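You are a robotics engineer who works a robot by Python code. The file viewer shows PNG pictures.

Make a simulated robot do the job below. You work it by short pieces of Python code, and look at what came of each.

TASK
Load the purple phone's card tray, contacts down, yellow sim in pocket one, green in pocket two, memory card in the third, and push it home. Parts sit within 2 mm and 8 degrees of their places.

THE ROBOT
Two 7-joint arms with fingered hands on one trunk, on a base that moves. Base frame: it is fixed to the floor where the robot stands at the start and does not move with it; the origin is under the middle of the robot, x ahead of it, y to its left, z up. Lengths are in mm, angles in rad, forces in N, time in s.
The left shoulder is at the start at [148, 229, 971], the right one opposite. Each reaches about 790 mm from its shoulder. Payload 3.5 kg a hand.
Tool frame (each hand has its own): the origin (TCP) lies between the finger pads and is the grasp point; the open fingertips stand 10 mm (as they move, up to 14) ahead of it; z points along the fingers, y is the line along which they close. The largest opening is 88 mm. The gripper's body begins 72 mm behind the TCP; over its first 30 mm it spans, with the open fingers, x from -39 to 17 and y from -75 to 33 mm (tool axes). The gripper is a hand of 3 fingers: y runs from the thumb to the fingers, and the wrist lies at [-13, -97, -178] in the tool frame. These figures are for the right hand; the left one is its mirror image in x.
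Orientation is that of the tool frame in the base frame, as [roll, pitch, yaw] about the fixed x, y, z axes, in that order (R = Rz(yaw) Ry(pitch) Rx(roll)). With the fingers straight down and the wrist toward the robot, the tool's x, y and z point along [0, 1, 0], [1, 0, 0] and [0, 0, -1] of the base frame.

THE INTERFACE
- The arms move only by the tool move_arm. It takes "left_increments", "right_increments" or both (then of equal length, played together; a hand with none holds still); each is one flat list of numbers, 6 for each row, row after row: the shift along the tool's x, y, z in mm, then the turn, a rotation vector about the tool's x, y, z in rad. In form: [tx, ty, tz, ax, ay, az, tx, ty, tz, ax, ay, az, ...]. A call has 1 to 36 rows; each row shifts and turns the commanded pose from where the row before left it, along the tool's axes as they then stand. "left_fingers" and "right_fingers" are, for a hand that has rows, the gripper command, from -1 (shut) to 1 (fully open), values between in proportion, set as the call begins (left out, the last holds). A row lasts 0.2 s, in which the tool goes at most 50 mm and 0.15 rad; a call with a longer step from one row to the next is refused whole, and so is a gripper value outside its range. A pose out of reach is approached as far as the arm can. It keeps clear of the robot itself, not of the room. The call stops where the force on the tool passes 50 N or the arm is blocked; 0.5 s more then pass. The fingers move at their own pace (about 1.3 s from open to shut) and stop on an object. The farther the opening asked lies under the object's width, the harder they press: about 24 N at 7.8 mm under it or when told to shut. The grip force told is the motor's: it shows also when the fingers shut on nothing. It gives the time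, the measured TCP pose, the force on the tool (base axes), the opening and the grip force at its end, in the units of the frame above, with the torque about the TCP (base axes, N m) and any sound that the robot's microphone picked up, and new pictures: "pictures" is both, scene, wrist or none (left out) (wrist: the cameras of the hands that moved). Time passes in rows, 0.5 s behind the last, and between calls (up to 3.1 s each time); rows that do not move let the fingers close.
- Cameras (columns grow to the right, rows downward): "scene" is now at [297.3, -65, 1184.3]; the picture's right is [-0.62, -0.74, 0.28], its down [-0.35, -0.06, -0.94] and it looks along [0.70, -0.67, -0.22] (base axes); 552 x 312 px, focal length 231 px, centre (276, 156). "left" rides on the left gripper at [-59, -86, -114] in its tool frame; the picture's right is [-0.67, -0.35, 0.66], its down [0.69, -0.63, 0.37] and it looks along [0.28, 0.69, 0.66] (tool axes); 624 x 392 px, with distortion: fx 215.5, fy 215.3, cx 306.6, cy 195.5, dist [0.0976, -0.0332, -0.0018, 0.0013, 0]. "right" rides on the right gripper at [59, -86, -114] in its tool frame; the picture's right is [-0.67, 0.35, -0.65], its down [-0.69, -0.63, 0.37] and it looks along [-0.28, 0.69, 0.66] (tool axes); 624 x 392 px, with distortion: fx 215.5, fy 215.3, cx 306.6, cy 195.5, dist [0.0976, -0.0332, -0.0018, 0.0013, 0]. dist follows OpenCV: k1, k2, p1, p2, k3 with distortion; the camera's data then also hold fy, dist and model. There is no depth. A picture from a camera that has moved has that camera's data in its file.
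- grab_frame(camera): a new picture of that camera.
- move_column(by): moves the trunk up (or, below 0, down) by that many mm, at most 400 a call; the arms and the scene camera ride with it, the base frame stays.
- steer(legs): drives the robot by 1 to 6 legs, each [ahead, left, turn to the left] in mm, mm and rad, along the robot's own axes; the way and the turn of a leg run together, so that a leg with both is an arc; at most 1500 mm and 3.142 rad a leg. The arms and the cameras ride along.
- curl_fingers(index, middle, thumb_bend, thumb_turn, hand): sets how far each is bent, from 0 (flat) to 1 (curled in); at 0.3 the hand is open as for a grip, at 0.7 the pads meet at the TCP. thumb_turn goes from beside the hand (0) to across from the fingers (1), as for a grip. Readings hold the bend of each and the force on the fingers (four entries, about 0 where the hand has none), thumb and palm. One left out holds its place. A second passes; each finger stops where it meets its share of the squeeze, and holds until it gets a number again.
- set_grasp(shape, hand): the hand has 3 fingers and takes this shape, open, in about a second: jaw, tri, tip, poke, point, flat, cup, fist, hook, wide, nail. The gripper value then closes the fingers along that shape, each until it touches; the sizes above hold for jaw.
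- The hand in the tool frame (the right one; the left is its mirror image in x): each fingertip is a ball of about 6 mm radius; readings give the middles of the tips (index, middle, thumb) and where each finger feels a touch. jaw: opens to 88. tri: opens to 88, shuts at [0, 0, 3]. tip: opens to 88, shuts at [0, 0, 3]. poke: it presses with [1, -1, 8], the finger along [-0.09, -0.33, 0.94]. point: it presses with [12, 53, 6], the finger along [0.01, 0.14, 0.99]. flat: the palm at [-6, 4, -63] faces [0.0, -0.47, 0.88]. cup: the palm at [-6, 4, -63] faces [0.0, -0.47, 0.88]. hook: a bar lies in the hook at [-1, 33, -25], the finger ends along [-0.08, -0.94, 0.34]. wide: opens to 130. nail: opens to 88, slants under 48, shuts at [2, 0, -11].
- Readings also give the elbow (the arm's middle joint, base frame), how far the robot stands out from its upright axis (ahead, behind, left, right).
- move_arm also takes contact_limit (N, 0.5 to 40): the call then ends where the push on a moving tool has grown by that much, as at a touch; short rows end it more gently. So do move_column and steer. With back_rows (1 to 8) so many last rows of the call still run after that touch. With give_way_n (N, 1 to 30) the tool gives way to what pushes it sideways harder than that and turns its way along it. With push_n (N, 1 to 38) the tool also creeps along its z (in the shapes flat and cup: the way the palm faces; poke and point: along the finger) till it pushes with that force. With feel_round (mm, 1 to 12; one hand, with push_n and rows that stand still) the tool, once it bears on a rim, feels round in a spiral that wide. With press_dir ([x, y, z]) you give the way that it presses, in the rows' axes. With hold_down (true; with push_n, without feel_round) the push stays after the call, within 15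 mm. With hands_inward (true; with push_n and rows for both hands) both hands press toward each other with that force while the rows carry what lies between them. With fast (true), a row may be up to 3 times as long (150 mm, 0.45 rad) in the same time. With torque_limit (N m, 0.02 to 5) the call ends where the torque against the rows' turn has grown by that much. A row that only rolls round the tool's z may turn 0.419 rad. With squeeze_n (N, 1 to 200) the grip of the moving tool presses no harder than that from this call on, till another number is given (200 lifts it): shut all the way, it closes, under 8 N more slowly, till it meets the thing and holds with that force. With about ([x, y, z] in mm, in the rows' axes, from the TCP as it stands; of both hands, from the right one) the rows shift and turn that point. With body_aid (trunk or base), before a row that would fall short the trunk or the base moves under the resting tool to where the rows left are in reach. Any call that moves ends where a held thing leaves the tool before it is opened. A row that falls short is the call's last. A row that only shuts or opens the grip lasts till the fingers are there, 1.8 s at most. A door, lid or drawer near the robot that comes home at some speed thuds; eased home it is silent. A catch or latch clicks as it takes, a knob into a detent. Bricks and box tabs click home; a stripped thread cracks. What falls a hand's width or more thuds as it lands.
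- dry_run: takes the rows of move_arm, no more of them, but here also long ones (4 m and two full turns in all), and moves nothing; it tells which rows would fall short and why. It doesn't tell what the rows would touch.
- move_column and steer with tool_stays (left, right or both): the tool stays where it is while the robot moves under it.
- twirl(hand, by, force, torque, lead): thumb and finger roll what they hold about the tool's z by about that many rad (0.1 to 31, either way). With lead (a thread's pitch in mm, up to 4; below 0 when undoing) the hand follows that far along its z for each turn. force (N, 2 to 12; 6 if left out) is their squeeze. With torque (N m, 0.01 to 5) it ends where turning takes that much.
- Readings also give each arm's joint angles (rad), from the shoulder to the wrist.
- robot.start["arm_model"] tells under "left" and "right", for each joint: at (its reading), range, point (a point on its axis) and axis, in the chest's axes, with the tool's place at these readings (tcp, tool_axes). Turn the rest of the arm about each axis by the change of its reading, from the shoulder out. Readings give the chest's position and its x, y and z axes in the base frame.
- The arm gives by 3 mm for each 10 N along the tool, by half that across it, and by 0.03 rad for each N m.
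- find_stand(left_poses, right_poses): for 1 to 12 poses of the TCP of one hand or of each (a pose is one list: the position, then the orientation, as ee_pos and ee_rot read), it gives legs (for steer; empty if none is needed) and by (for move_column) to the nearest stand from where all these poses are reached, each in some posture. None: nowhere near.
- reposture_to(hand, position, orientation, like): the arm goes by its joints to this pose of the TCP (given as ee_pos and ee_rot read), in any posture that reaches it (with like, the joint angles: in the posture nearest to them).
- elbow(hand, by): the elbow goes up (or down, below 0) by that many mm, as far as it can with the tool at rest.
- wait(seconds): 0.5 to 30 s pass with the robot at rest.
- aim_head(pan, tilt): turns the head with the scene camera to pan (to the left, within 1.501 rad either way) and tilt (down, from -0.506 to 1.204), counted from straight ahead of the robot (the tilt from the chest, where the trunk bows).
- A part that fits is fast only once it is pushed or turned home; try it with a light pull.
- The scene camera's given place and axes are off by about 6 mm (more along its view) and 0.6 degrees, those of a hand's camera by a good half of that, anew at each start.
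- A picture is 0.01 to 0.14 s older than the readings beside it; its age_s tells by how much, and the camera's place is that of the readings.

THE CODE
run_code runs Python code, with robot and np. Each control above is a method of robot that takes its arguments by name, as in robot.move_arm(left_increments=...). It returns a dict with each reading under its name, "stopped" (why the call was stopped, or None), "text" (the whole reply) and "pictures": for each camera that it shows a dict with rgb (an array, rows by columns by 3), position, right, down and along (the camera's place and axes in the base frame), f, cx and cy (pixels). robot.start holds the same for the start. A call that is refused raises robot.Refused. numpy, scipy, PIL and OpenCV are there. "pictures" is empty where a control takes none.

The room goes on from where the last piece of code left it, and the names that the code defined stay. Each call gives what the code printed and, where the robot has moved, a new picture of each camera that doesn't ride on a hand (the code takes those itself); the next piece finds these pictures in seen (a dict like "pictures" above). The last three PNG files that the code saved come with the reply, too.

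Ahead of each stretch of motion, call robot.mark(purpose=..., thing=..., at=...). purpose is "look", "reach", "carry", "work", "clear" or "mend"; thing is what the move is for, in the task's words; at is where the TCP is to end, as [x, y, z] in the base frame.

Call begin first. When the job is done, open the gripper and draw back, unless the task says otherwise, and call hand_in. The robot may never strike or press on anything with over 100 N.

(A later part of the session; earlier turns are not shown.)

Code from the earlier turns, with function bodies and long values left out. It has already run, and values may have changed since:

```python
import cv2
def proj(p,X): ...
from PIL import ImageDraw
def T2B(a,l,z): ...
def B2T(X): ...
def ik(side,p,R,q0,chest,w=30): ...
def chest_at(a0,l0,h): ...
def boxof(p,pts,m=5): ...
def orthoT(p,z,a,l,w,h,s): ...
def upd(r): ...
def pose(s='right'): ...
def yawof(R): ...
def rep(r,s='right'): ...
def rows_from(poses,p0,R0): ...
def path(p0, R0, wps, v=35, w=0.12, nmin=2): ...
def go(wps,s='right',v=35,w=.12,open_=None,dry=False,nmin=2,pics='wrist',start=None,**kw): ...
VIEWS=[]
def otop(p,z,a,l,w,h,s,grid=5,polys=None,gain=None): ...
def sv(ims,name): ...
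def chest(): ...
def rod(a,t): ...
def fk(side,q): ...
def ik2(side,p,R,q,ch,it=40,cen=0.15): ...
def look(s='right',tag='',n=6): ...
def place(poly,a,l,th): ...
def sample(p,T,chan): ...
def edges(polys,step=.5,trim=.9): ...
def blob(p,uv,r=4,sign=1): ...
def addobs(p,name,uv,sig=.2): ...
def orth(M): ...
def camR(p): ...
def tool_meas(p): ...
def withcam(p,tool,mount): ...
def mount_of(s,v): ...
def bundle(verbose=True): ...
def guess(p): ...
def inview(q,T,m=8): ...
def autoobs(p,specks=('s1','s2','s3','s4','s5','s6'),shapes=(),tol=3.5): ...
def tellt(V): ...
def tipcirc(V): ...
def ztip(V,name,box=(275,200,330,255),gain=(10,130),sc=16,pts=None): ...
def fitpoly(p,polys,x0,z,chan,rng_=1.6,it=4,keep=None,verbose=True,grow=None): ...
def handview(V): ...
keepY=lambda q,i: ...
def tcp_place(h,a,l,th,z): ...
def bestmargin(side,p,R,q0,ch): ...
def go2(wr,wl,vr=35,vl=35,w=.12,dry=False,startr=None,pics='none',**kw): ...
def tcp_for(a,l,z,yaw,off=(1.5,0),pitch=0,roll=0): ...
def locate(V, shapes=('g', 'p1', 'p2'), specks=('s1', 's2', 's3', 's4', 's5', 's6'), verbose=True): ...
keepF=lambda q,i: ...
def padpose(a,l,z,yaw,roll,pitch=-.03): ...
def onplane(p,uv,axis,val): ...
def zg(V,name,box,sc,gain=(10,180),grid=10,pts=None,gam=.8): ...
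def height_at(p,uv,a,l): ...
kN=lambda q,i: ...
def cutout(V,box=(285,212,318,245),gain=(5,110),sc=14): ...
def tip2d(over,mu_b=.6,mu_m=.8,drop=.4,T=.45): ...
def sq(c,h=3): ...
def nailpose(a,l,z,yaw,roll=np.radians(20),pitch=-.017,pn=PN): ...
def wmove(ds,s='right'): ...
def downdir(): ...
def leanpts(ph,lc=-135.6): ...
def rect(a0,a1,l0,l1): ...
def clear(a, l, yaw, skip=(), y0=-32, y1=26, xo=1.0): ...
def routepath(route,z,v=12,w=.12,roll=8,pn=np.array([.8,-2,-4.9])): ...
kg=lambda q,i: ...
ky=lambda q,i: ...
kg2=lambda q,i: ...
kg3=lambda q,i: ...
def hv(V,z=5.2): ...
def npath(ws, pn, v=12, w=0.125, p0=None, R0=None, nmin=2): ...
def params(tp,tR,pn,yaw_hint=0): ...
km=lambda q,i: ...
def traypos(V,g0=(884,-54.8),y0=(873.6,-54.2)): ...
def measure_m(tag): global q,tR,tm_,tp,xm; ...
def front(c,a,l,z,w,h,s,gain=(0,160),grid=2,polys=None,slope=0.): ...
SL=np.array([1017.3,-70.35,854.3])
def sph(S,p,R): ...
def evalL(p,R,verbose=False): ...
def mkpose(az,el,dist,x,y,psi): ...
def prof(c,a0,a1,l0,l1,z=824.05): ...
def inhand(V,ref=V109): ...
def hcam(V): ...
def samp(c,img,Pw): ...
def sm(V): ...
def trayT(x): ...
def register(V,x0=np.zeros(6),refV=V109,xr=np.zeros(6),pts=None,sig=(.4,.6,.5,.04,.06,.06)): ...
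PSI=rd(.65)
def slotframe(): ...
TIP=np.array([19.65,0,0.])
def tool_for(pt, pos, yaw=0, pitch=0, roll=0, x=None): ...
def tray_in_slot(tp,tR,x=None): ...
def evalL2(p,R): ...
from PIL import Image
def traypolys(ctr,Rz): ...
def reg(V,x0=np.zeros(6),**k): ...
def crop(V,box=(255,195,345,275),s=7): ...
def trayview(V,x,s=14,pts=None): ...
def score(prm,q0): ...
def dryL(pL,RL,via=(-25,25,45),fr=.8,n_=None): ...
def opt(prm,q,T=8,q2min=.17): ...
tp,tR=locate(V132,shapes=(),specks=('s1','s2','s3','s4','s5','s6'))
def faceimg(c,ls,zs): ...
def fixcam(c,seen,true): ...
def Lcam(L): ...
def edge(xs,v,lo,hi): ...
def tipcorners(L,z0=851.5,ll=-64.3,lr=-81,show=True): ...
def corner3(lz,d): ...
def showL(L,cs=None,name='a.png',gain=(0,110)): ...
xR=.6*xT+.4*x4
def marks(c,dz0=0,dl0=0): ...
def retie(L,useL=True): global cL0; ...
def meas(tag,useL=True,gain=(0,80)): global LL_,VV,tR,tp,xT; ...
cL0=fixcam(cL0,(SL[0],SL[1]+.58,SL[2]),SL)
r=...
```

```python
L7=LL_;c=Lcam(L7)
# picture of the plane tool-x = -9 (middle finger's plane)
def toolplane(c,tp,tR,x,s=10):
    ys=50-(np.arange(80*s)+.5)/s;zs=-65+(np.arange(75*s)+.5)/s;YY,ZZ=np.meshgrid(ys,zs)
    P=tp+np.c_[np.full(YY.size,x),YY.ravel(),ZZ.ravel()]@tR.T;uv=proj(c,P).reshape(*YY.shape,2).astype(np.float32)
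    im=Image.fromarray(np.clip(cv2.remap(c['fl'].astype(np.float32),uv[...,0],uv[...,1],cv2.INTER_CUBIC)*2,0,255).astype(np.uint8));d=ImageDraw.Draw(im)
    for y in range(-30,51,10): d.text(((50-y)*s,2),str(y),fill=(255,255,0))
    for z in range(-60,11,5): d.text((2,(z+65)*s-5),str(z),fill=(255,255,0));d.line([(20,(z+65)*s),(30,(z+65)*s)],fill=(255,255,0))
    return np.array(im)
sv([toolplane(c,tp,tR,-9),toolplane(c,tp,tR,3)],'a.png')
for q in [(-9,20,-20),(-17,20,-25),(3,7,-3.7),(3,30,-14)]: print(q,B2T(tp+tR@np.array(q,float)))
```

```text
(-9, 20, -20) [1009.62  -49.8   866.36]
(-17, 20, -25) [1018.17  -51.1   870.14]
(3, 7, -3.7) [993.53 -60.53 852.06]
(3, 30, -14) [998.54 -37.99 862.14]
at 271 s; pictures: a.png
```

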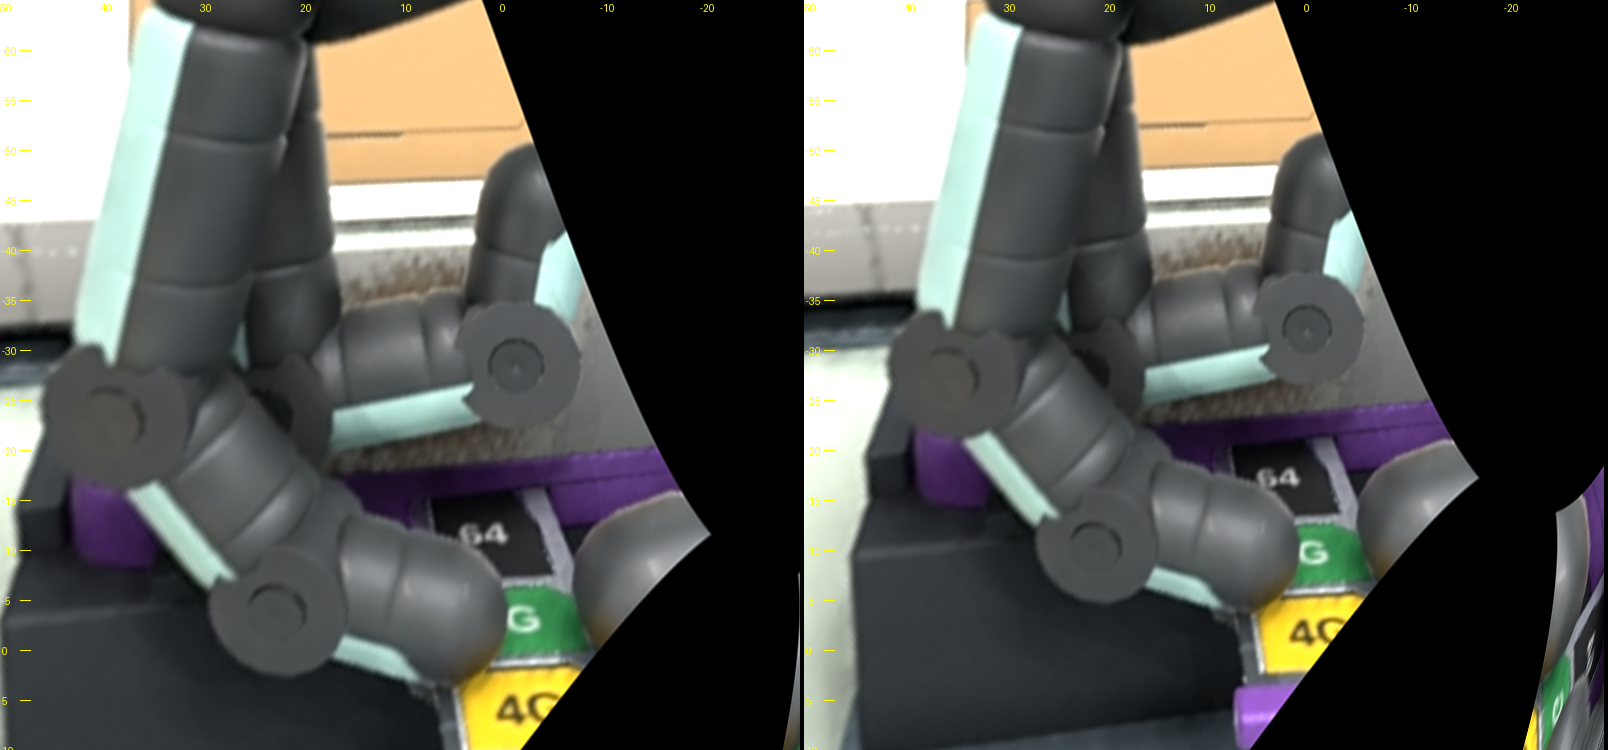

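```python
W=[tool_for(TIP,(3.8,.2,-.42),yaw=-2.8),tool_for(TIP,(6,.15,-.4),yaw=-.6),tool_for(TIP,(9,.1,-.4),yaw=0),tool_for(TIP,(15.5,.1,-.4),yaw=0)]
P=path(tp,tR,W,v=1.6,w=.02)
for p_,R_ in P: tray_in_slot(p_,R_)
rows=rows_from(P,tp,tR)+[0.]*6
print(robot.dry_run(right_increments=rows)['text'].split('\n')[0])
r=upd(robot.move_arm(right_increments=rows,contact_limit=5,pictures='none'));rep(r)
meas('in',useL=False)
Image.fromarray(np.hstack([crop(VV,(240,170,380,300),6),np.array(Image.fromarray(np.clip(LL_['fl'][10:140,494:624]*2,0,255).astype(np.uint8)).resize((780,780),Image.BICUBIC))])).save('b.png')
```

```text
left corner [ 3.27  8.12 -0.44] right corner [ 1.98 -7.26 -0.43] yaw,pitch,roll [-4.8 -0.1 -0. ]
left corner [ 3.58  8.02 -0.43] right corner [ 2.51 -7.38 -0.43] yaw,pitch,roll [-4. -0. -0.]
left corner [ 4.16  7.91 -0.42] right corner [ 3.4  -7.51 -0.42] yaw,pitch,roll [-2.8 -0.  -0. ]
left corner [ 5.    7.9  -0.41] right corner [ 4.59 -7.54 -0.41] yaw,pitch,roll [-1.5  0.   0. ]
left corner [ 6.15  7.86 -0.4 ] right corner [ 5.99 -7.58 -0.4 ] yaw,pitch,roll [-0.6 -0.   0. ]
left corner [ 7.63  7.83 -0.4 ] right corner [ 7.59 -7.61 -0.4 ] yaw,pitch,roll [-0.1 -0.  -0. ]
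left corner [ 9.26  7.81 -0.4 ] right corner [ 9.26 -7.63 -0.4 ] yaw,pitch,roll [-0.  0.  0.]
left corner [10.85  7.74 -0.4 ] right corner [10.85 -7.7  -0.4 ] yaw,pitch,roll [-0.  0.  0.]
left corner [12.45  7.72 -0.4 ] right corner [12.45 -7.72 -0.4 ] yaw,pitch,roll [-0.  0.  0.]
left corner [14.04  7.74 -0.4 ] right corner [14.04 -7.7  -0.4 ] yaw,pitch,roll [-0.  0.  0.]
left corner [15.14  7.8  -0.4 ] right corner [15.14 -7.64 -0.4 ] yaw,pitch,roll [-0.  0.  0.]
left corner [15.5   7.82 -0.4 ] right corner [15.5  -7.62 -0.4 ] yaw,pitch,roll [-0.  0.  0.]
every row is in reach
t 274.2 stop None | T [1007.73  -71.6   847.8 ] yaw 1.498 ztool [-0.145, 0.003, -0.989] | F [-0.31 -0.56  1.6 ] w 4.2 g 3.0
   tips [[3.2, 7.0, -9.7], [-7.0, -3.3, -44.9], [1.5, -10.9, -12.1]] ff [11.0, 0.0, 0.0, 0.0, 2.9, 0.0] q [1.775, 1.108, -1.035, 1.216, 2.752, -1.859, -0.374]
   >> right_touch: [[2.4, 6.0, -6.6], -, [2.8, -7.6, -6.4]]
   >> right joints allow a turn about the tool's z of: [1.222, -0.175]
shift [-0.7   2.21  1.2 ] roll,pitch(+nose down),yaw [ 0.27 -6.66  4.82] +- [0.13 0.3  0.34] [0.5 0.6 0.4] rms 6.9
[('s1', [-0.0, -0.0]), ('s2', [0.6, 0.5]), ('s4', [1.0, 0.7]), ('s5', [0.9, 0.9])]
tool [1007.63  -71.39  848.26] yaw 85.9 ztool [-0.146, 0.002, -0.989] corr [-0.1  -0.18  0.49] rms 0.39
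left corner [14.84  7.23  4.  ] right corner [15.15 -8.21  4.14] yaw,pitch,roll [ 1.2 -6.1 -0.5]
retie [-1.3  0. ]
at 274 s; pictures: scene, a.png, b.png
```

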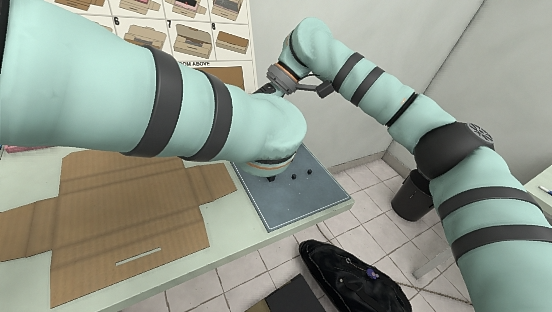

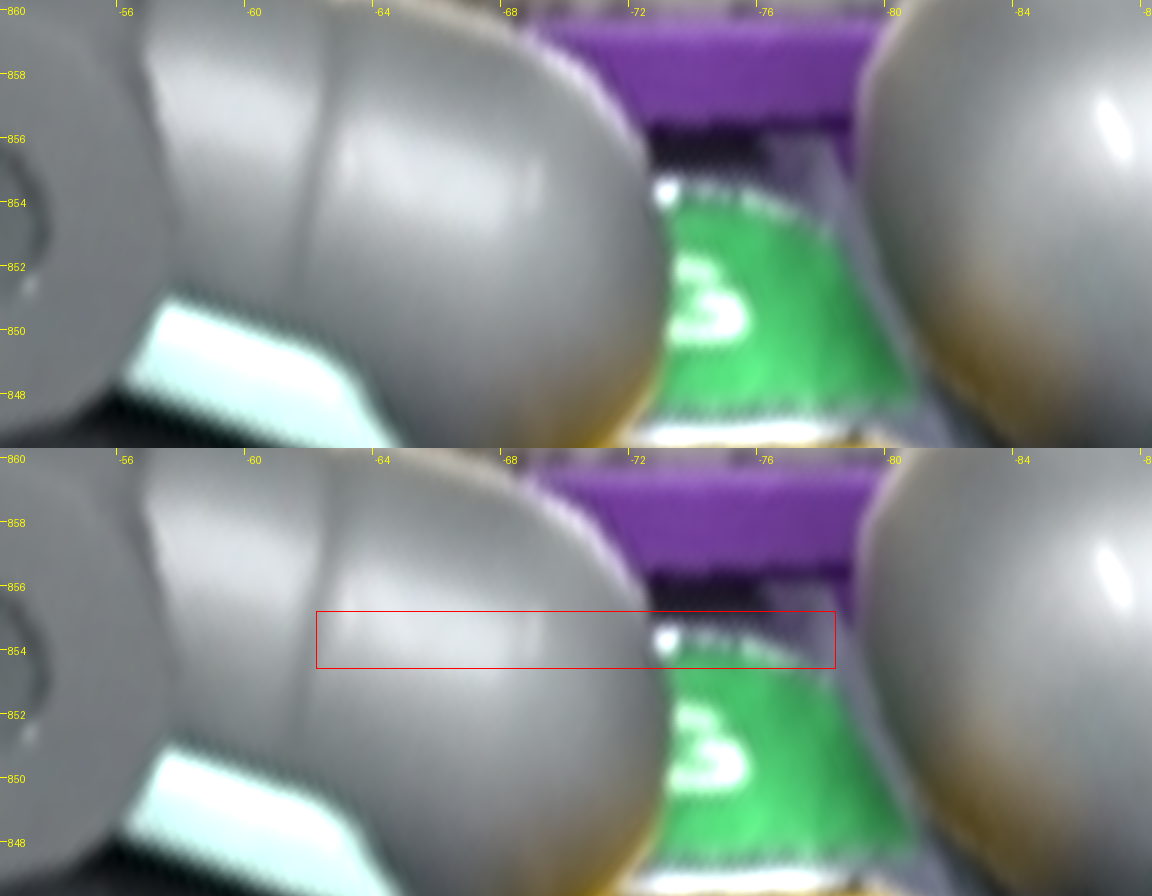

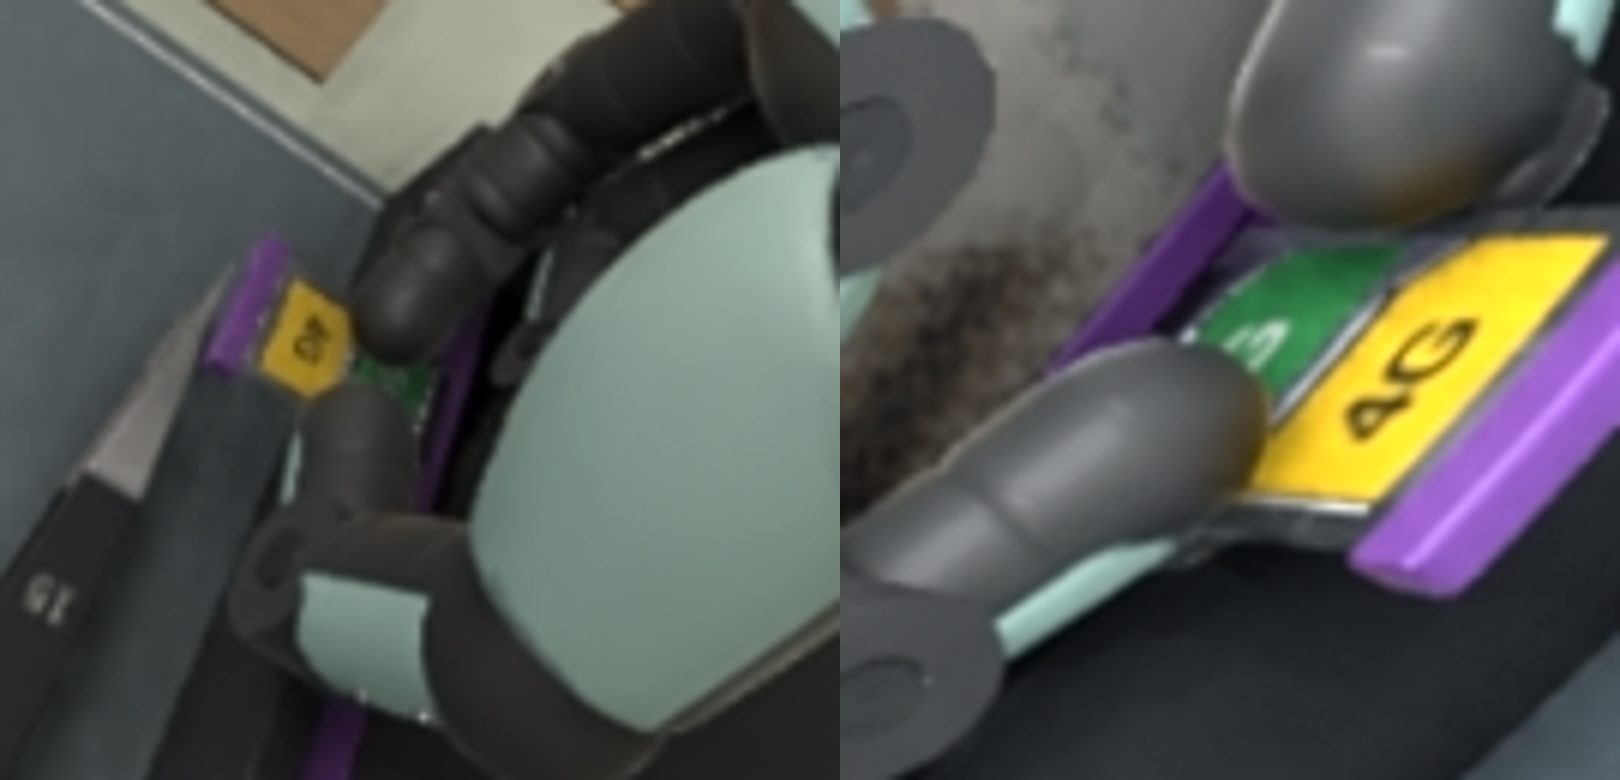

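```python
L8=LL_;V133=VV
cL0=fixcam(cL0,(SL[0],SL[1],SL[2]+1.3),SL)
seen_=set()
for V in VIEWS:
    if V.get('cam')=='right' and 'tips' in V:
        t=V['tips'];k=round(t[0][1]-t[2][1])
        if t[1][2]<-30 and k not in seen_ and (t[0][2]<-1 or k>50): seen_.add(k);print(k,t.tolist())
xT=xR.copy();tray_in_slot(tp,tR)
sv([otop(V133['c'],854.9,1005,-70,40,36,22,grid=2,gain=(0,170))],'a.png')
```

```text
37 [[1.3, 18.3, -10.9], [-8.7, -2.8, -39.9], [1.2, -18.4, -10.9]]
31 [[1.3, 15.3, -11.1], [-7.5, -3.9, -38.7], [2.5, -15.3, -11.5]]
12 [[2.9, 4.3, -12.2], [-7.1, -2.8, -45.4], [1.7, -7.6, -13.4]]
10 [[3.4, 2.4, -10.8], [-6.9, -3.7, -47.6], [2.0, -7.7, -11.7]]
27 [[2.9, 12.7, -11.0], [-6.9, -2.4, -39.7], [2.3, -14.2, -10.8]]
19 [[2.6, 7.6, -11.1], [-7.2, -3.0, -47.3], [2.4, -11.0, -12.0]]
18 [[3.7, 7.5, -8.6], [-6.5, -1.8, -48.5], [2.4, -11.0, -12.0]]
11 [[3.2, 4.1, -10.1], [-7.5, -3.1, -39.9], [2.7, -6.8, -11.2]]
24 [[1.4, 12.1, -9.8], [-7.5, -3.1, -39.9], [2.1, -12.3, -10.7]]
26 [[1.6, 12.9, -10.3], [-7.5, -3.1, -39.9], [0.9, -12.8, -11.7]]
20 [[2.5, 8.3, -10.2], [-6.9, -2.8, -44.4], [1.8, -11.6, -11.9]]
9 [[3.2, 2.9, -11.5], [-7.5, -3.2, -44.8], [1.9, -5.8, -11.4]]
21 [[3.2, 9.2, -10.3], [-7.1, -2.3, -48.2], [0.6, -12.2, -11.3]]
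32 [[2.3, 16.2, -10.1], [-6.6, -3.2, -41.8], [1.8, -16.0, -11.1]]
33 [[1.6, 15.9, -10.7], [-7.7, -2.8, -40.3], [2.0, -17.0, -12.7]]
22 [[2.3, 11.1, -11.0], [-6.9, -2.1, -42.4], [2.6, -11.2, -11.9]]
16 [[2.4, 7.4, -10.2], [-7.4, -1.3, -48.7], [1.4, -8.5, -12.0]]
25 [[2.4, 12.5, -11.4], [-7.1, -2.7, -40.3], [2.0, -12.4, -11.7]]
17 [[4.8, 6.7, -11.0], [-7.1, -3.1, -44.1], [2.1, -10.4, -11.9]]
36 [[2.0, 17.1, -10.0], [-6.7, -3.4, -39.8], [2.1, -18.7, -11.4]]
30 [[2.3, 14.4, -10.9], [-6.7, -3.4, -39.8], [1.7, -15.1, -11.0]]
34 [[1.8, 16.1, -10.4], [-6.7, -3.4, -39.8], [2.3, -18.1, -11.8]]
28 [[1.7, 14.1, -10.1], [-7.4, -2.6, -39.6], [2.2, -13.9, -11.9]]
94 [[0.6, 48.7, 2.8], [-7.7, -4.2, -40.0], [0.4, -45.6, 2.1]]
23 [[2.1, 10.9, -11.1], [-7.8, -2.7, -45.5], [1.9, -12.5, -12.4]]
35 [[2.7, 17.8, -10.4], [-6.9, -3.0, -39.8], [1.7, -17.1, -11.0]]
97 [[0.3, 48.1, 2.2], [-6.8, -3.2, -40.2], [0.5, -49.1, 1.3]]
left corner [15.51  6.79 -0.45] right corner [15.4  -8.65 -0.4 ] yaw,pitch,roll [-0.4 -0.1 -0.2]
at 274 s; pictures: a.png
```

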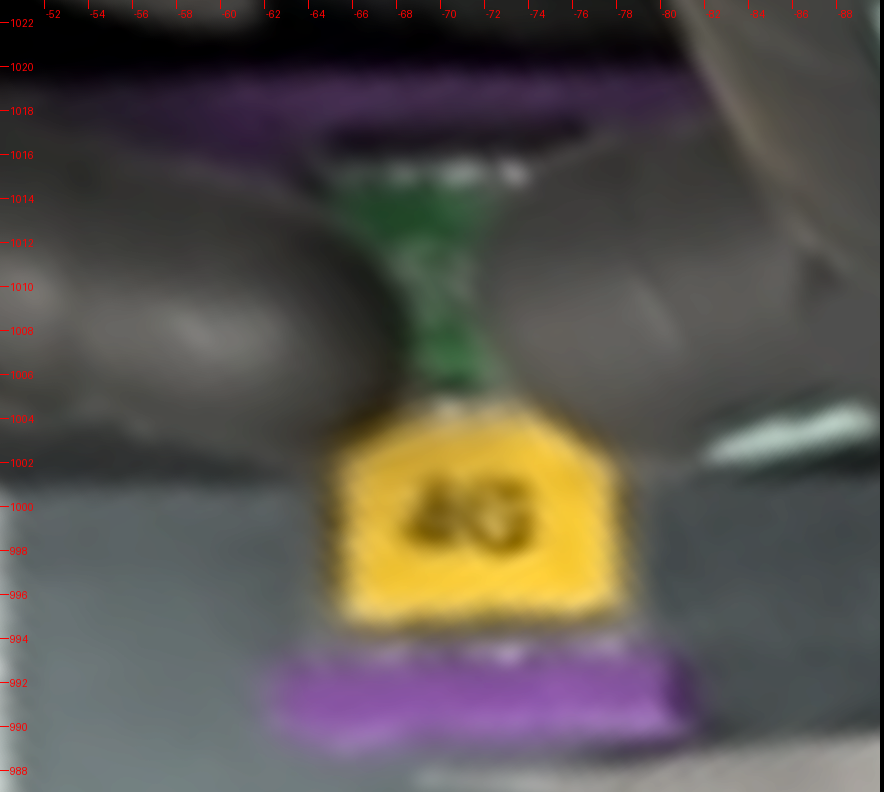

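```python
PB=np.array([2.6,-1.4,-11.5])
p0=params(tp,tR,PB,90);print(np.round(p0,1))
ws=[p0,[p0[0]-9,p0[1]+.3,p0[2]-.3,p0[3]+1,6.5,p0[5]],[979.5,SL[1]-.4,855.6,90.6,1.5,0.3]]
P=npath(ws,PB,v=5,w=.05)
rows=[0.]*6+rows_from(P,tp,tR)
print(len(P),robot.dry_run(right_increments=rows)['text'].split('\n')[0])
robot.mark(purpose='reach',thing="card tray's cap",at=[float(v) for v in P[-1][0]])
r=upd(robot.move_arm(right_increments=rows,right_fingers=25/44-1,pictures='none'));rep(r)
VV=look('right','back',8);LL_=look('left','back',10);tp,tR=locate(VV,shapes=(),specks=('s1','s2','s3','s4','s5','s6'));print(np.round(params(tp,tR,PB,90),1))
sv([otop(VV['c'],854.9,1000,-70,44,44,18,grid=2,gain=(0,170))],'a.png')
Image.fromarray(np.hstack([crop(VV,(240,170,380,300),6),np.array(Image.fromarray(np.clip(LL_['fl'][10:140,494:624]*2,0,255).astype(np.uint8)).resize((780,780),Image.BICUBIC))])).save('b.png')
```

```text
[1006.6  -72.6  860.    85.9    8.4    0.5]
7 every row is in reach
t 276.8 stop None | T [981.89 -67.65 843.5 ] yaw 1.581 ztool [-0.031, 0.0, -1.0] | F [-0.09  0.5  -0.5 ] w 25.0 g 0.1
   tips [[1.0, 17.7, -11.0], [-7.6, -3.2, -38.6], [2.2, -19.8, -11.1]] ff [0.1, 0.0, 0.0, 0.0, 0.0, 0.0] q [1.7, 1.216, -0.986, 1.454, 2.674, -1.719, -0.478]
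   >> right joints allow a turn about the tool's z of: [1.047, -0.349]
[('s1', [0.2, 0.0]), ('s2', [0.8, -0.1]), ('s3', [1.4, -0.3]), ('s4', [1.2, 0.1]), ('s5', [1.3, 0.4])]
tool [981.96 -68.32 843.16] yaw 90.7 ztool [-0.031, -0.001, -1.0] corr [-0.25 -0.25  0.2 ] rms 0.35
[979.7 -69.7 854.7  90.7   1.8   0.1]
at 277 s; pictures: scene, a.png, b.png
```

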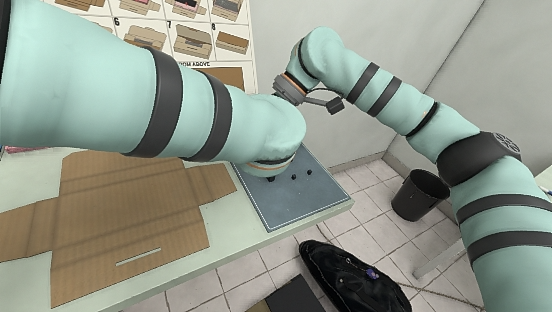

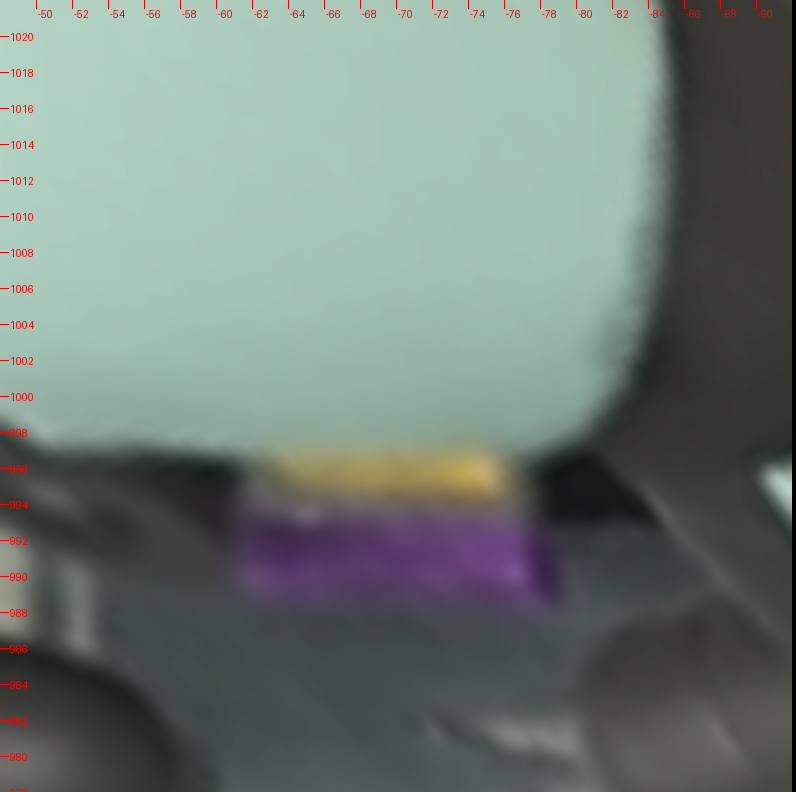

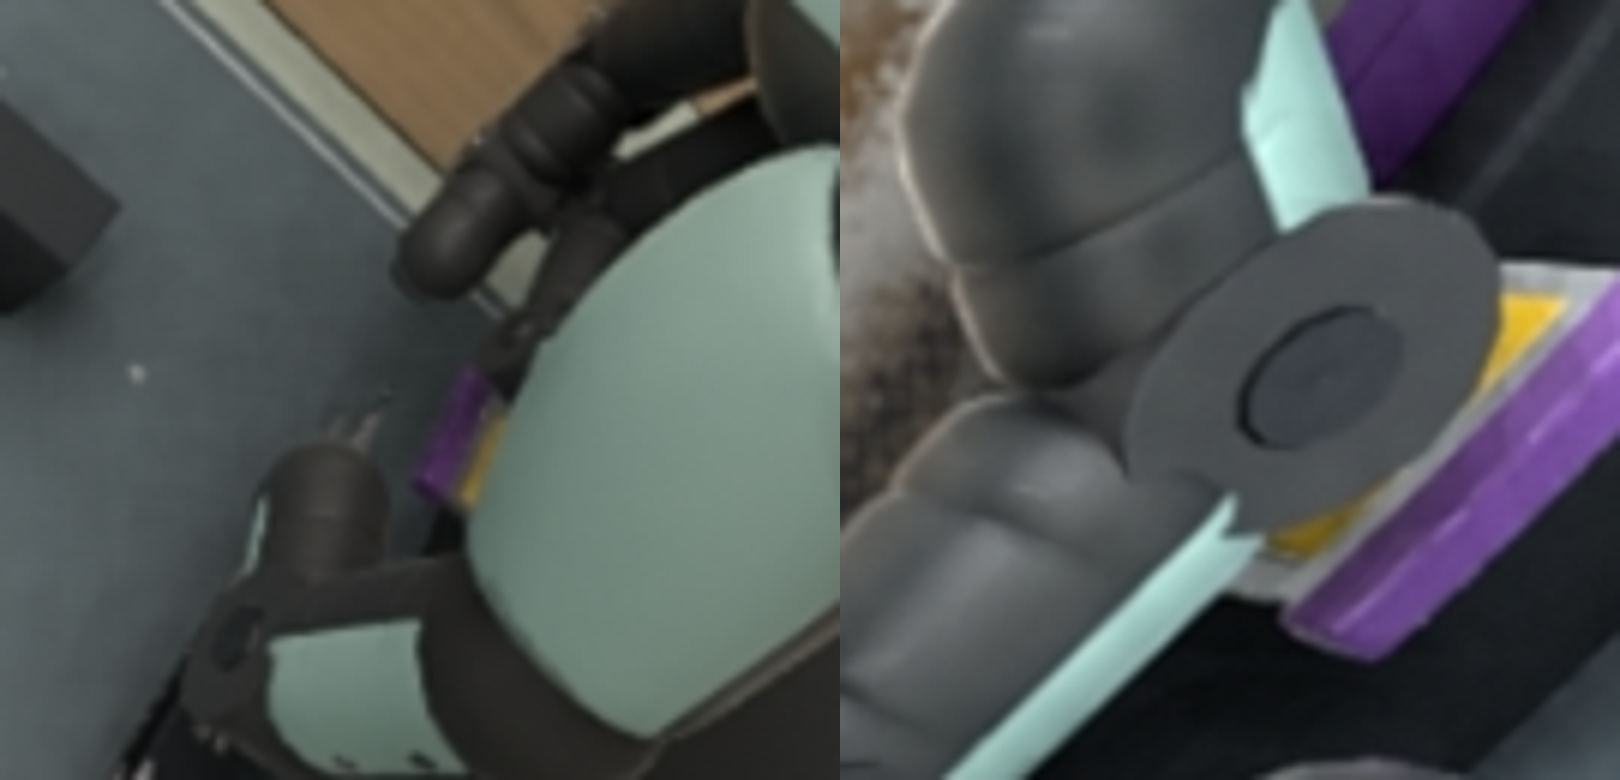

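```python
robot.mark(purpose='work',thing='card tray',at=[float(v) for v in T2B(1010.2,-68.8,844.2)])
ds=[(0,0,0),(.8,-.2,.4),(1.8,-.2,.4),(2.4,0,.1),(2.6,0.03,0),(2.6,0.03,0),(2.4,0.03,0),(1.6,0,0),(.8,0,0)]
r=upd(robot.move_arm(right_increments=wmove(ds),right_fingers=-1,squeeze_n=10,contact_limit=4,pictures='none'));rep(r)
def both(tag):
    global VV,LL_,tp,tR
    VV=look('right',tag,8);LL_=look('left',tag,10);tp,tR=locate(VV,shapes=(),specks=('s1','s2','s3','s4','s5','s6'));print(np.round(params(tp,tR,PB,90),1),'tips',[B2T(tp+tR@t).round(1).tolist() for t in VV['tips']])
    sv([otop(VV['c'],854.9,1002,-70,44,44,17,grid=2,gain=(0,170)),toolplane(Lcam(LL_),tp,tR,-3)],'a.png')
    Image.fromarray(np.hstack([crop(VV,(240,170,380,300),6),np.array(Image.fromarray(np.clip(LL_['fl'][10:140,494:624]*2,0,255).astype(np.uint8)).resize((780,780),Image.BICUBIC))])).save('b.png')
both('push')
```

```text
t 280.2 stop stopped in row 9 (right hand): the force on the tool changed by as much as was asked; the commanded pose now lies on the row's line, as far along as the tool got | T [993.18 -68.39 846.1 ] yaw 1.581 ztool [-0.033, 0.0, -0.999] | F [-0.3  -0.33  1.3 ] w 0.1 g 10.2
   tips [[4.8, 2.1, -11.2], [-6.9, -1.8, -49.3], [1.8, -5.5, -11.9]] ff [0.1, 0.0, 0.0, 0.0, 0.0, 0.1] q [1.721, 1.178, -0.993, 1.379, 2.683, -1.754, -0.485]
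   >> right joints allow a turn about the tool's z of: [1.047, -0.349]
   >> stopped in row 9 (right hand): the force on the tool changed by as much as was asked; the commanded pose now lies on the row's line, as far along as the tool got
[('s1', [-0.2, -1.0]), ('s2', [-0.2, -1.5]), ('s3', [-0.4, -2.1]), ('s4', [-0.0, -1.8]), ('s5', [0.4, -1.3])]
tool [994.19 -68.82 845.26] yaw 90.7 ztool [-0.032, -0.002, -0.999] corr [ 0.51 -0.32 -0.22] rms 0.47
[992.  -70.2 856.8  90.7   1.8   0.1] tips [[989.7, -66.8, 856.6], [1002.7, -70.4, 894.3], [992.8, -74.3, 857.2]]
at 280 s; pictures: scene, a.png, b.png
```

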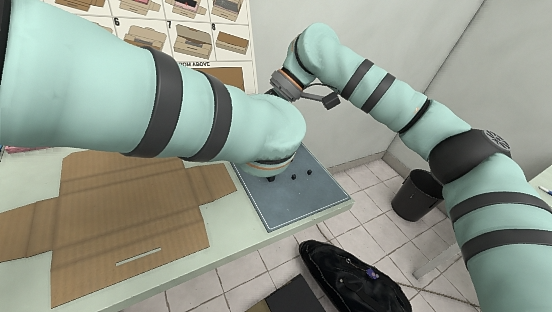

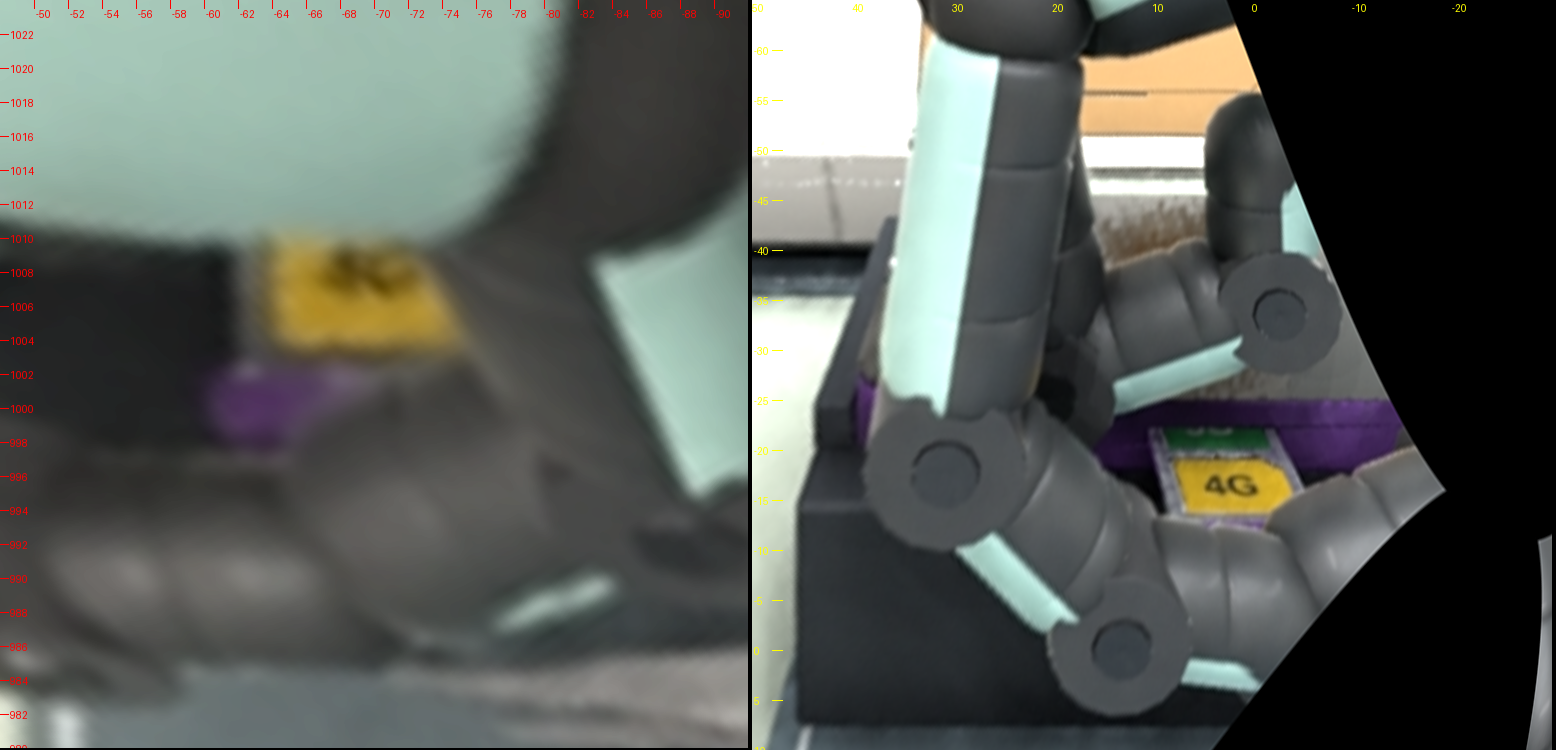

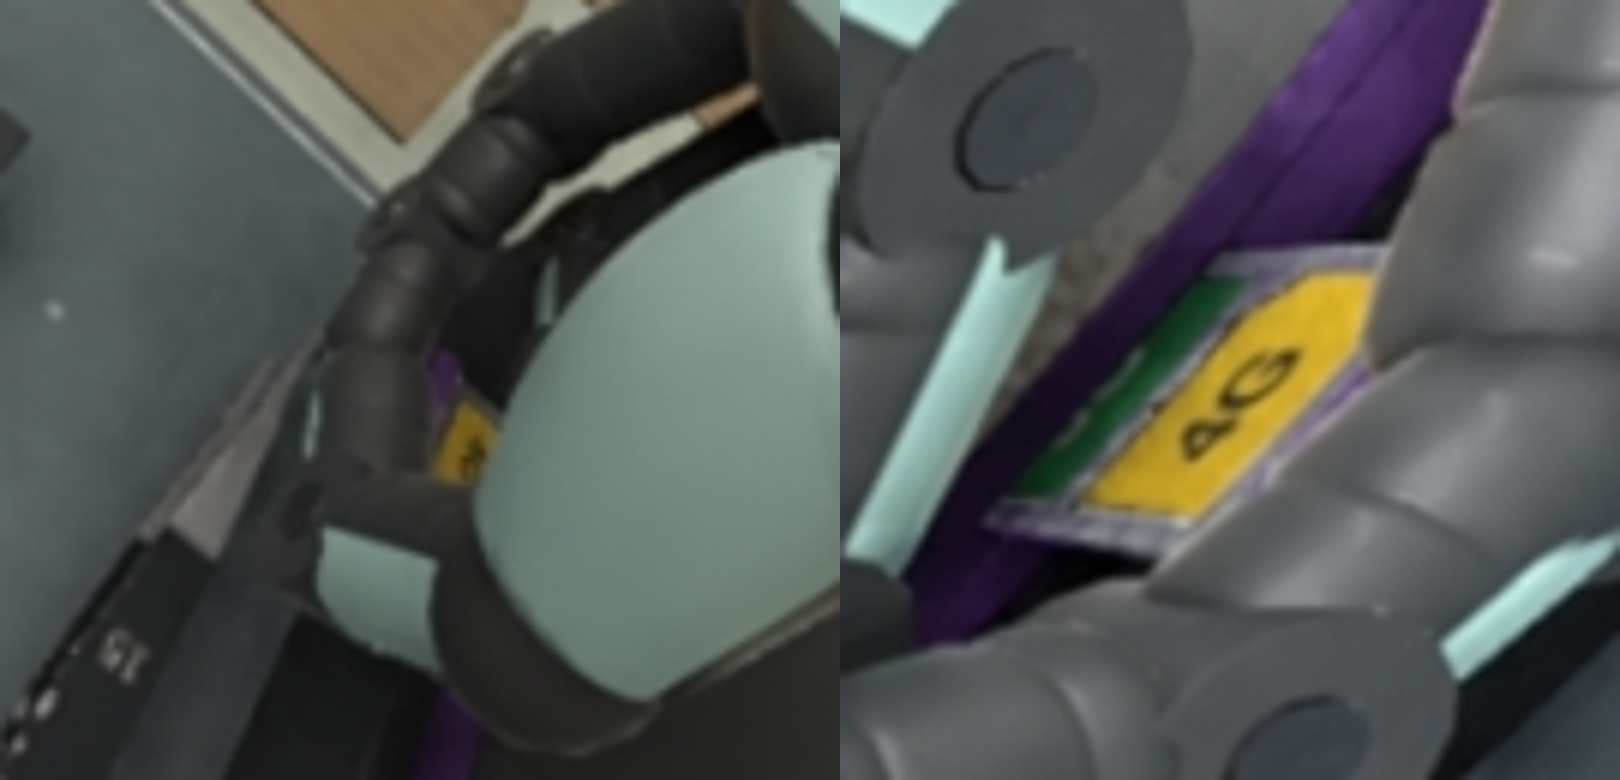

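```python
L9=LL_;V134=VV
retie(L9,True);c=Lcam(L9)
A=front(c,SL[0],SL[1],SL[2]-3,30,16,36,gain=(0,140),slope=-np.tan(PSI))
B=otop(c,854.9,1011,-70,30,20,36,grid=2,gain=(0,140))
Image.fromarray(np.vstack([A,B])).save('a.png')
print({k:v for k,v in r.items() if k.startswith('right_') and k not in('right_joint angles',)}, r.get('sound'))
```

```text
retie [-0.3  0.9]
{'right_ee_pos': [896.1, -433.7, 846.1], 'right_ee_rot': [3.141, -0.033, 2.77], 'right_wrist_force': [-0.4, -0.2, 1.3], 'right_wrist_torque': [0.03, -0.02, -0.04], 'right_width': 0.1, 'right_grip_force': 10.2, 'right_shape': 'nail', 'right_bend': [0.77, 1.0, 0.54, 1.0], 'right_finger forces': [0.1, 0.0, 0.0, 0.0, 0.0, 0.1], 'right_fingertips': [[4.8, 2.1, -11.2], [-6.9, -1.8, -49.3], [1.8, -5.5, -11.9]], 'right_elbow': [591.2, -535.7, 968.3]} None
at 280 s; pictures: a.png
```

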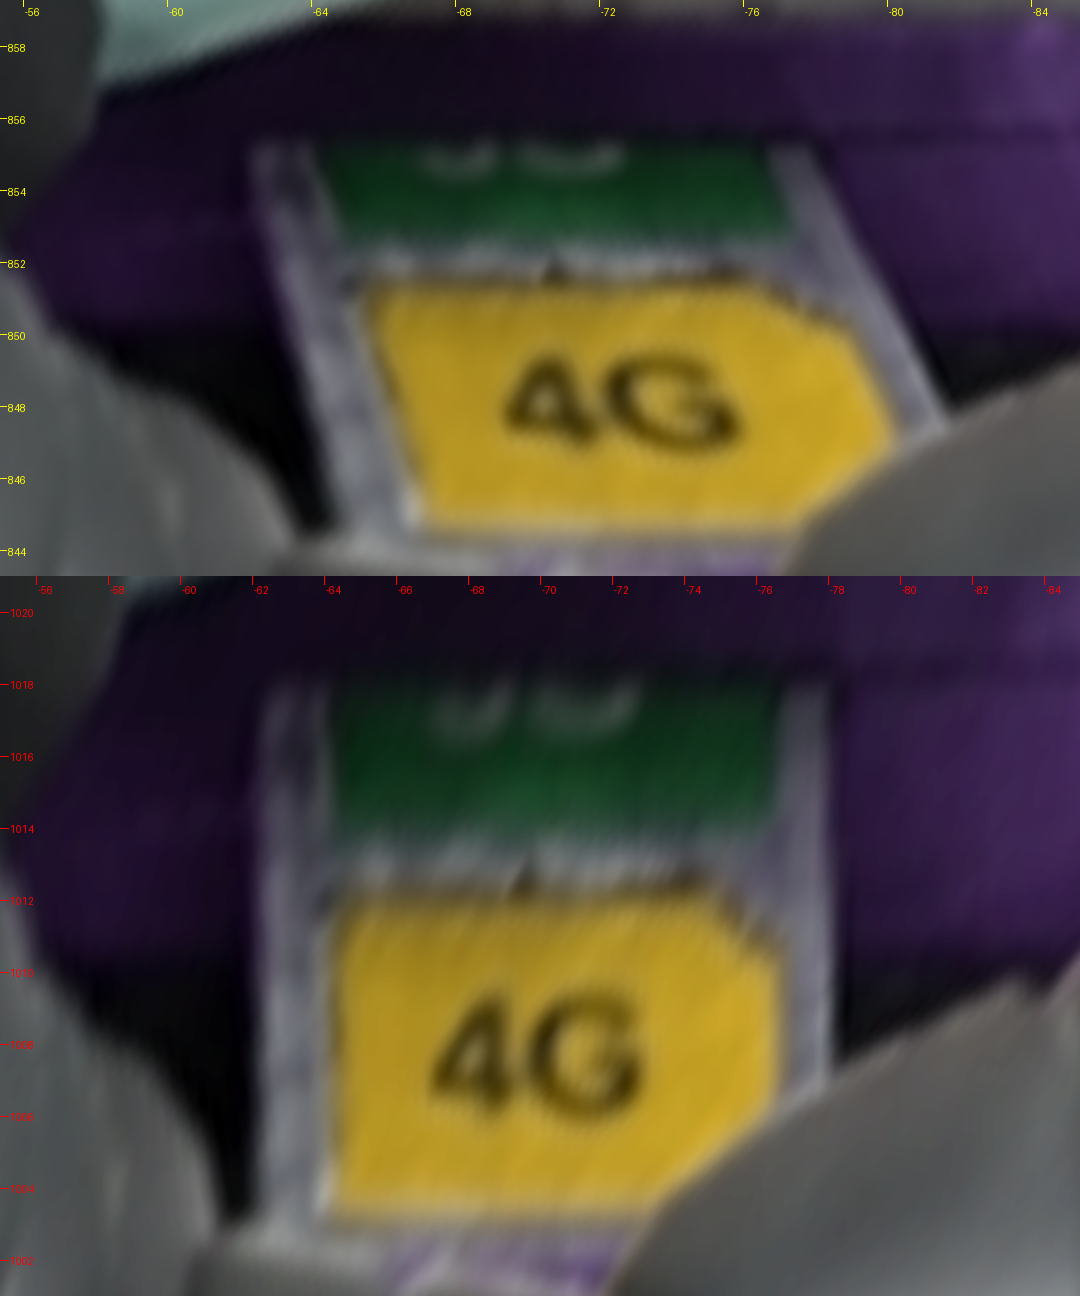

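```python
ds=[(-.4,.4,-.9),(0,.3,-.6),(.7,0,0),(1.4,0,0),(1.8,0.02,0),(2,0.02,0),(2,0.02,0),(2,0.02,0),(1.8,0.02,0),(1.2,0,0),(.6,0,0),(0,0,0)]
r=upd(robot.move_arm(right_increments=wmove(ds),contact_limit=6,pictures='none'));rep(r)
both('push')
```

```text
t 282.1 stop stopped in row 7 (right hand): the force on the tool changed by as much as was asked; the commanded pose now lies on the row's line, as far along as the tool got | T [998.46 -68.11 843.6 ] yaw 1.580 ztool [-0.031, -0.002, -1.0] | F [-1.91 -0.34  0.3 ] w 0.1 g 10.1
   tips [[4.8, 2.1, -11.2], [-6.9, -1.8, -49.3], [3.5, -6.3, -11.0]] ff [0.1, 0.0, 0.0, 0.1, 0.0, 0.0] q [1.721, 1.166, -0.993, 1.361, 2.677, -1.758, -0.49]
   >> right joints allow a turn about the tool's z of: [1.047, -0.349]
   >> stopped in row 7 (right hand): the force on the tool changed by as much as was asked; the commanded pose now lies on the row's line, as far along as the tool got
[('s1', [1.3, -0.3]), ('s2', [2.1, -0.2]), ('s3', [3.1, -0.5]), ('s4', [2.7, -0.1]), ('s5', [2.6, 0.3])]
tool [997.31 -68.48 843.6 ] yaw 90.7 ztool [-0.03, -0.002, -1.0] corr [-0.56 -0.56 -0.22] rms 0.50
[995.1 -69.9 855.2  90.7   1.7   0.1] tips [[992.8, -66.4, 854.9], [1005.7, -70.1, 892.7], [994.2, -74.8, 854.7]]
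at 282 s; pictures: scene, a.png, b.png
```

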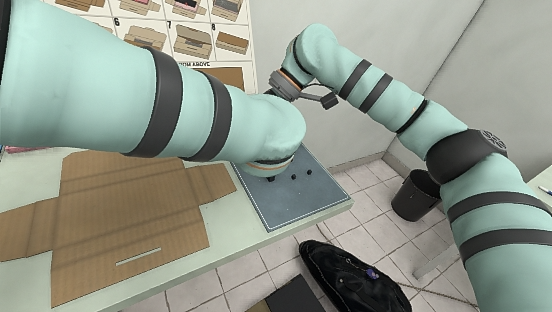

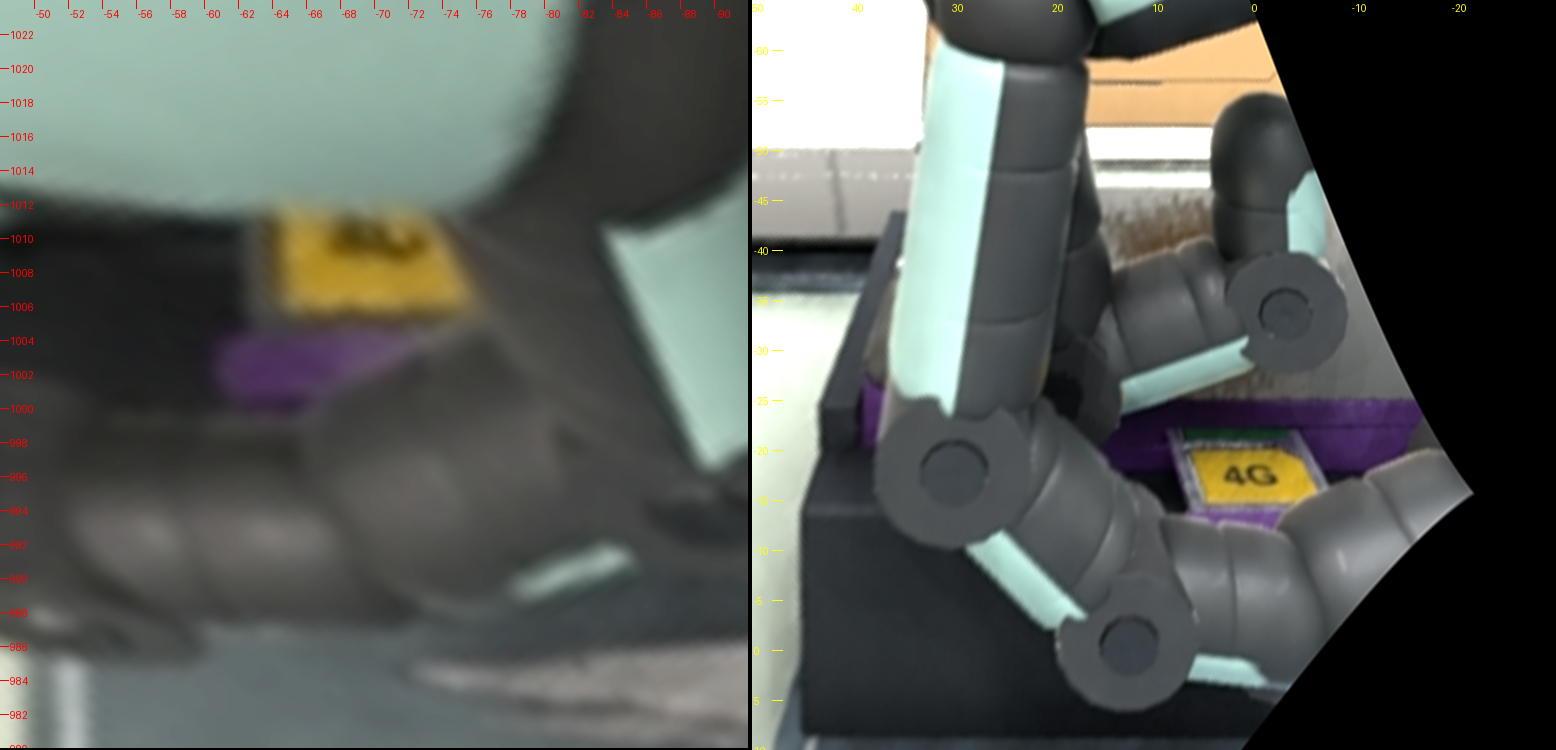

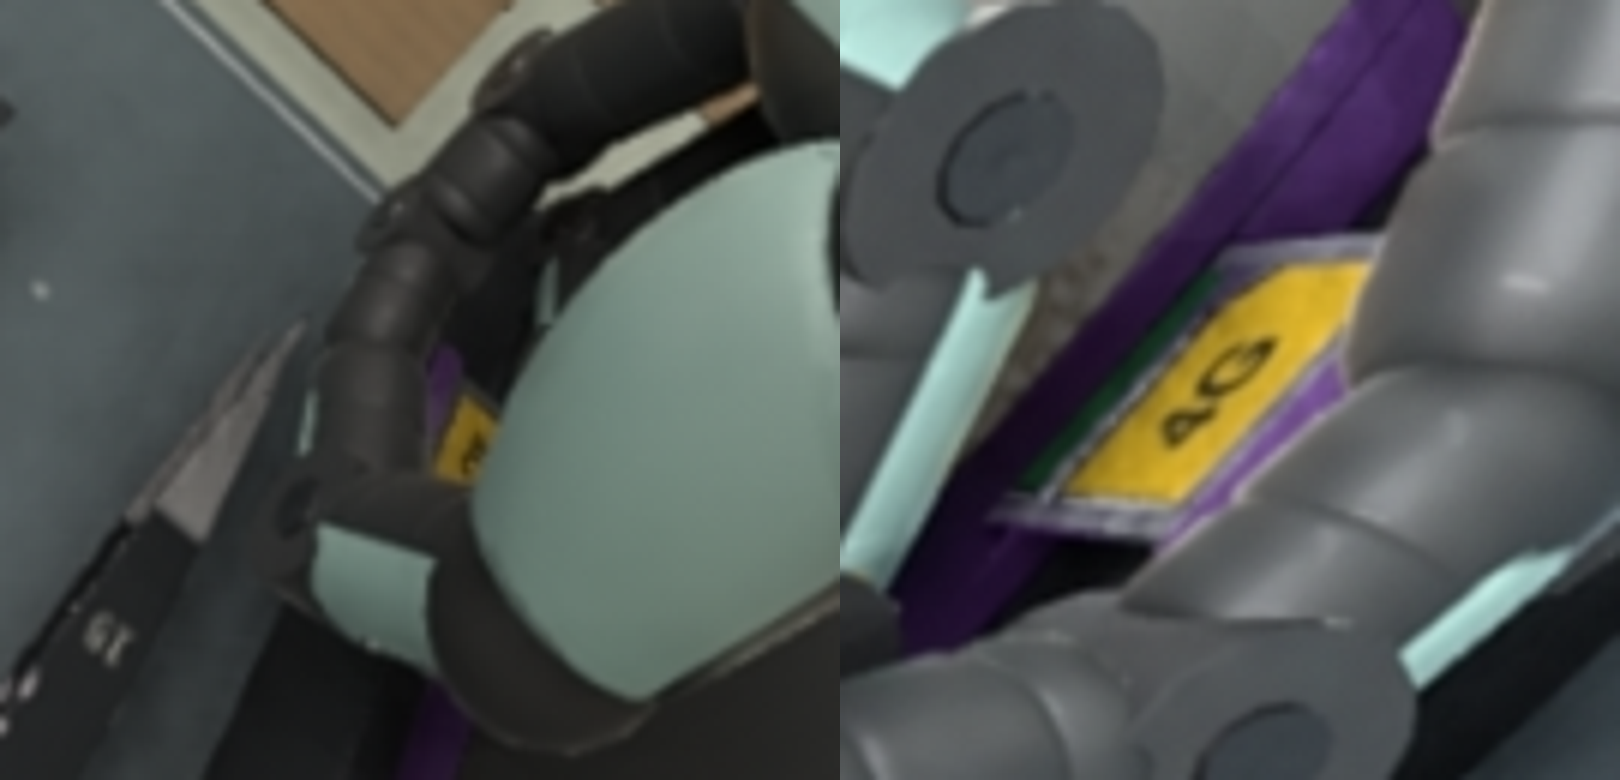

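```python
L10=LL_;V135=VV
L10=look('left','jam',30)
retie(L10,True);c=Lcam(L10)
A=otop(c,854.9,1012,-70.3,22,18,36,grid=2,gain=(0,130));B=otop(Lcam(L9),854.9,1009.7,-70.3,22,18,36,grid=2,gain=(0,130))
sv([A,B],'a.png')
Image.fromarray(np.clip(L10['fl'][35:110,510:600]*2.6,0,255).astype(np.uint8)).resize((90*14,75*14),Image.LANCZOS).save('b.png')
```

```text
retie [ 0.   -0.35]
at 282 s; pictures: a.png, b.png
```

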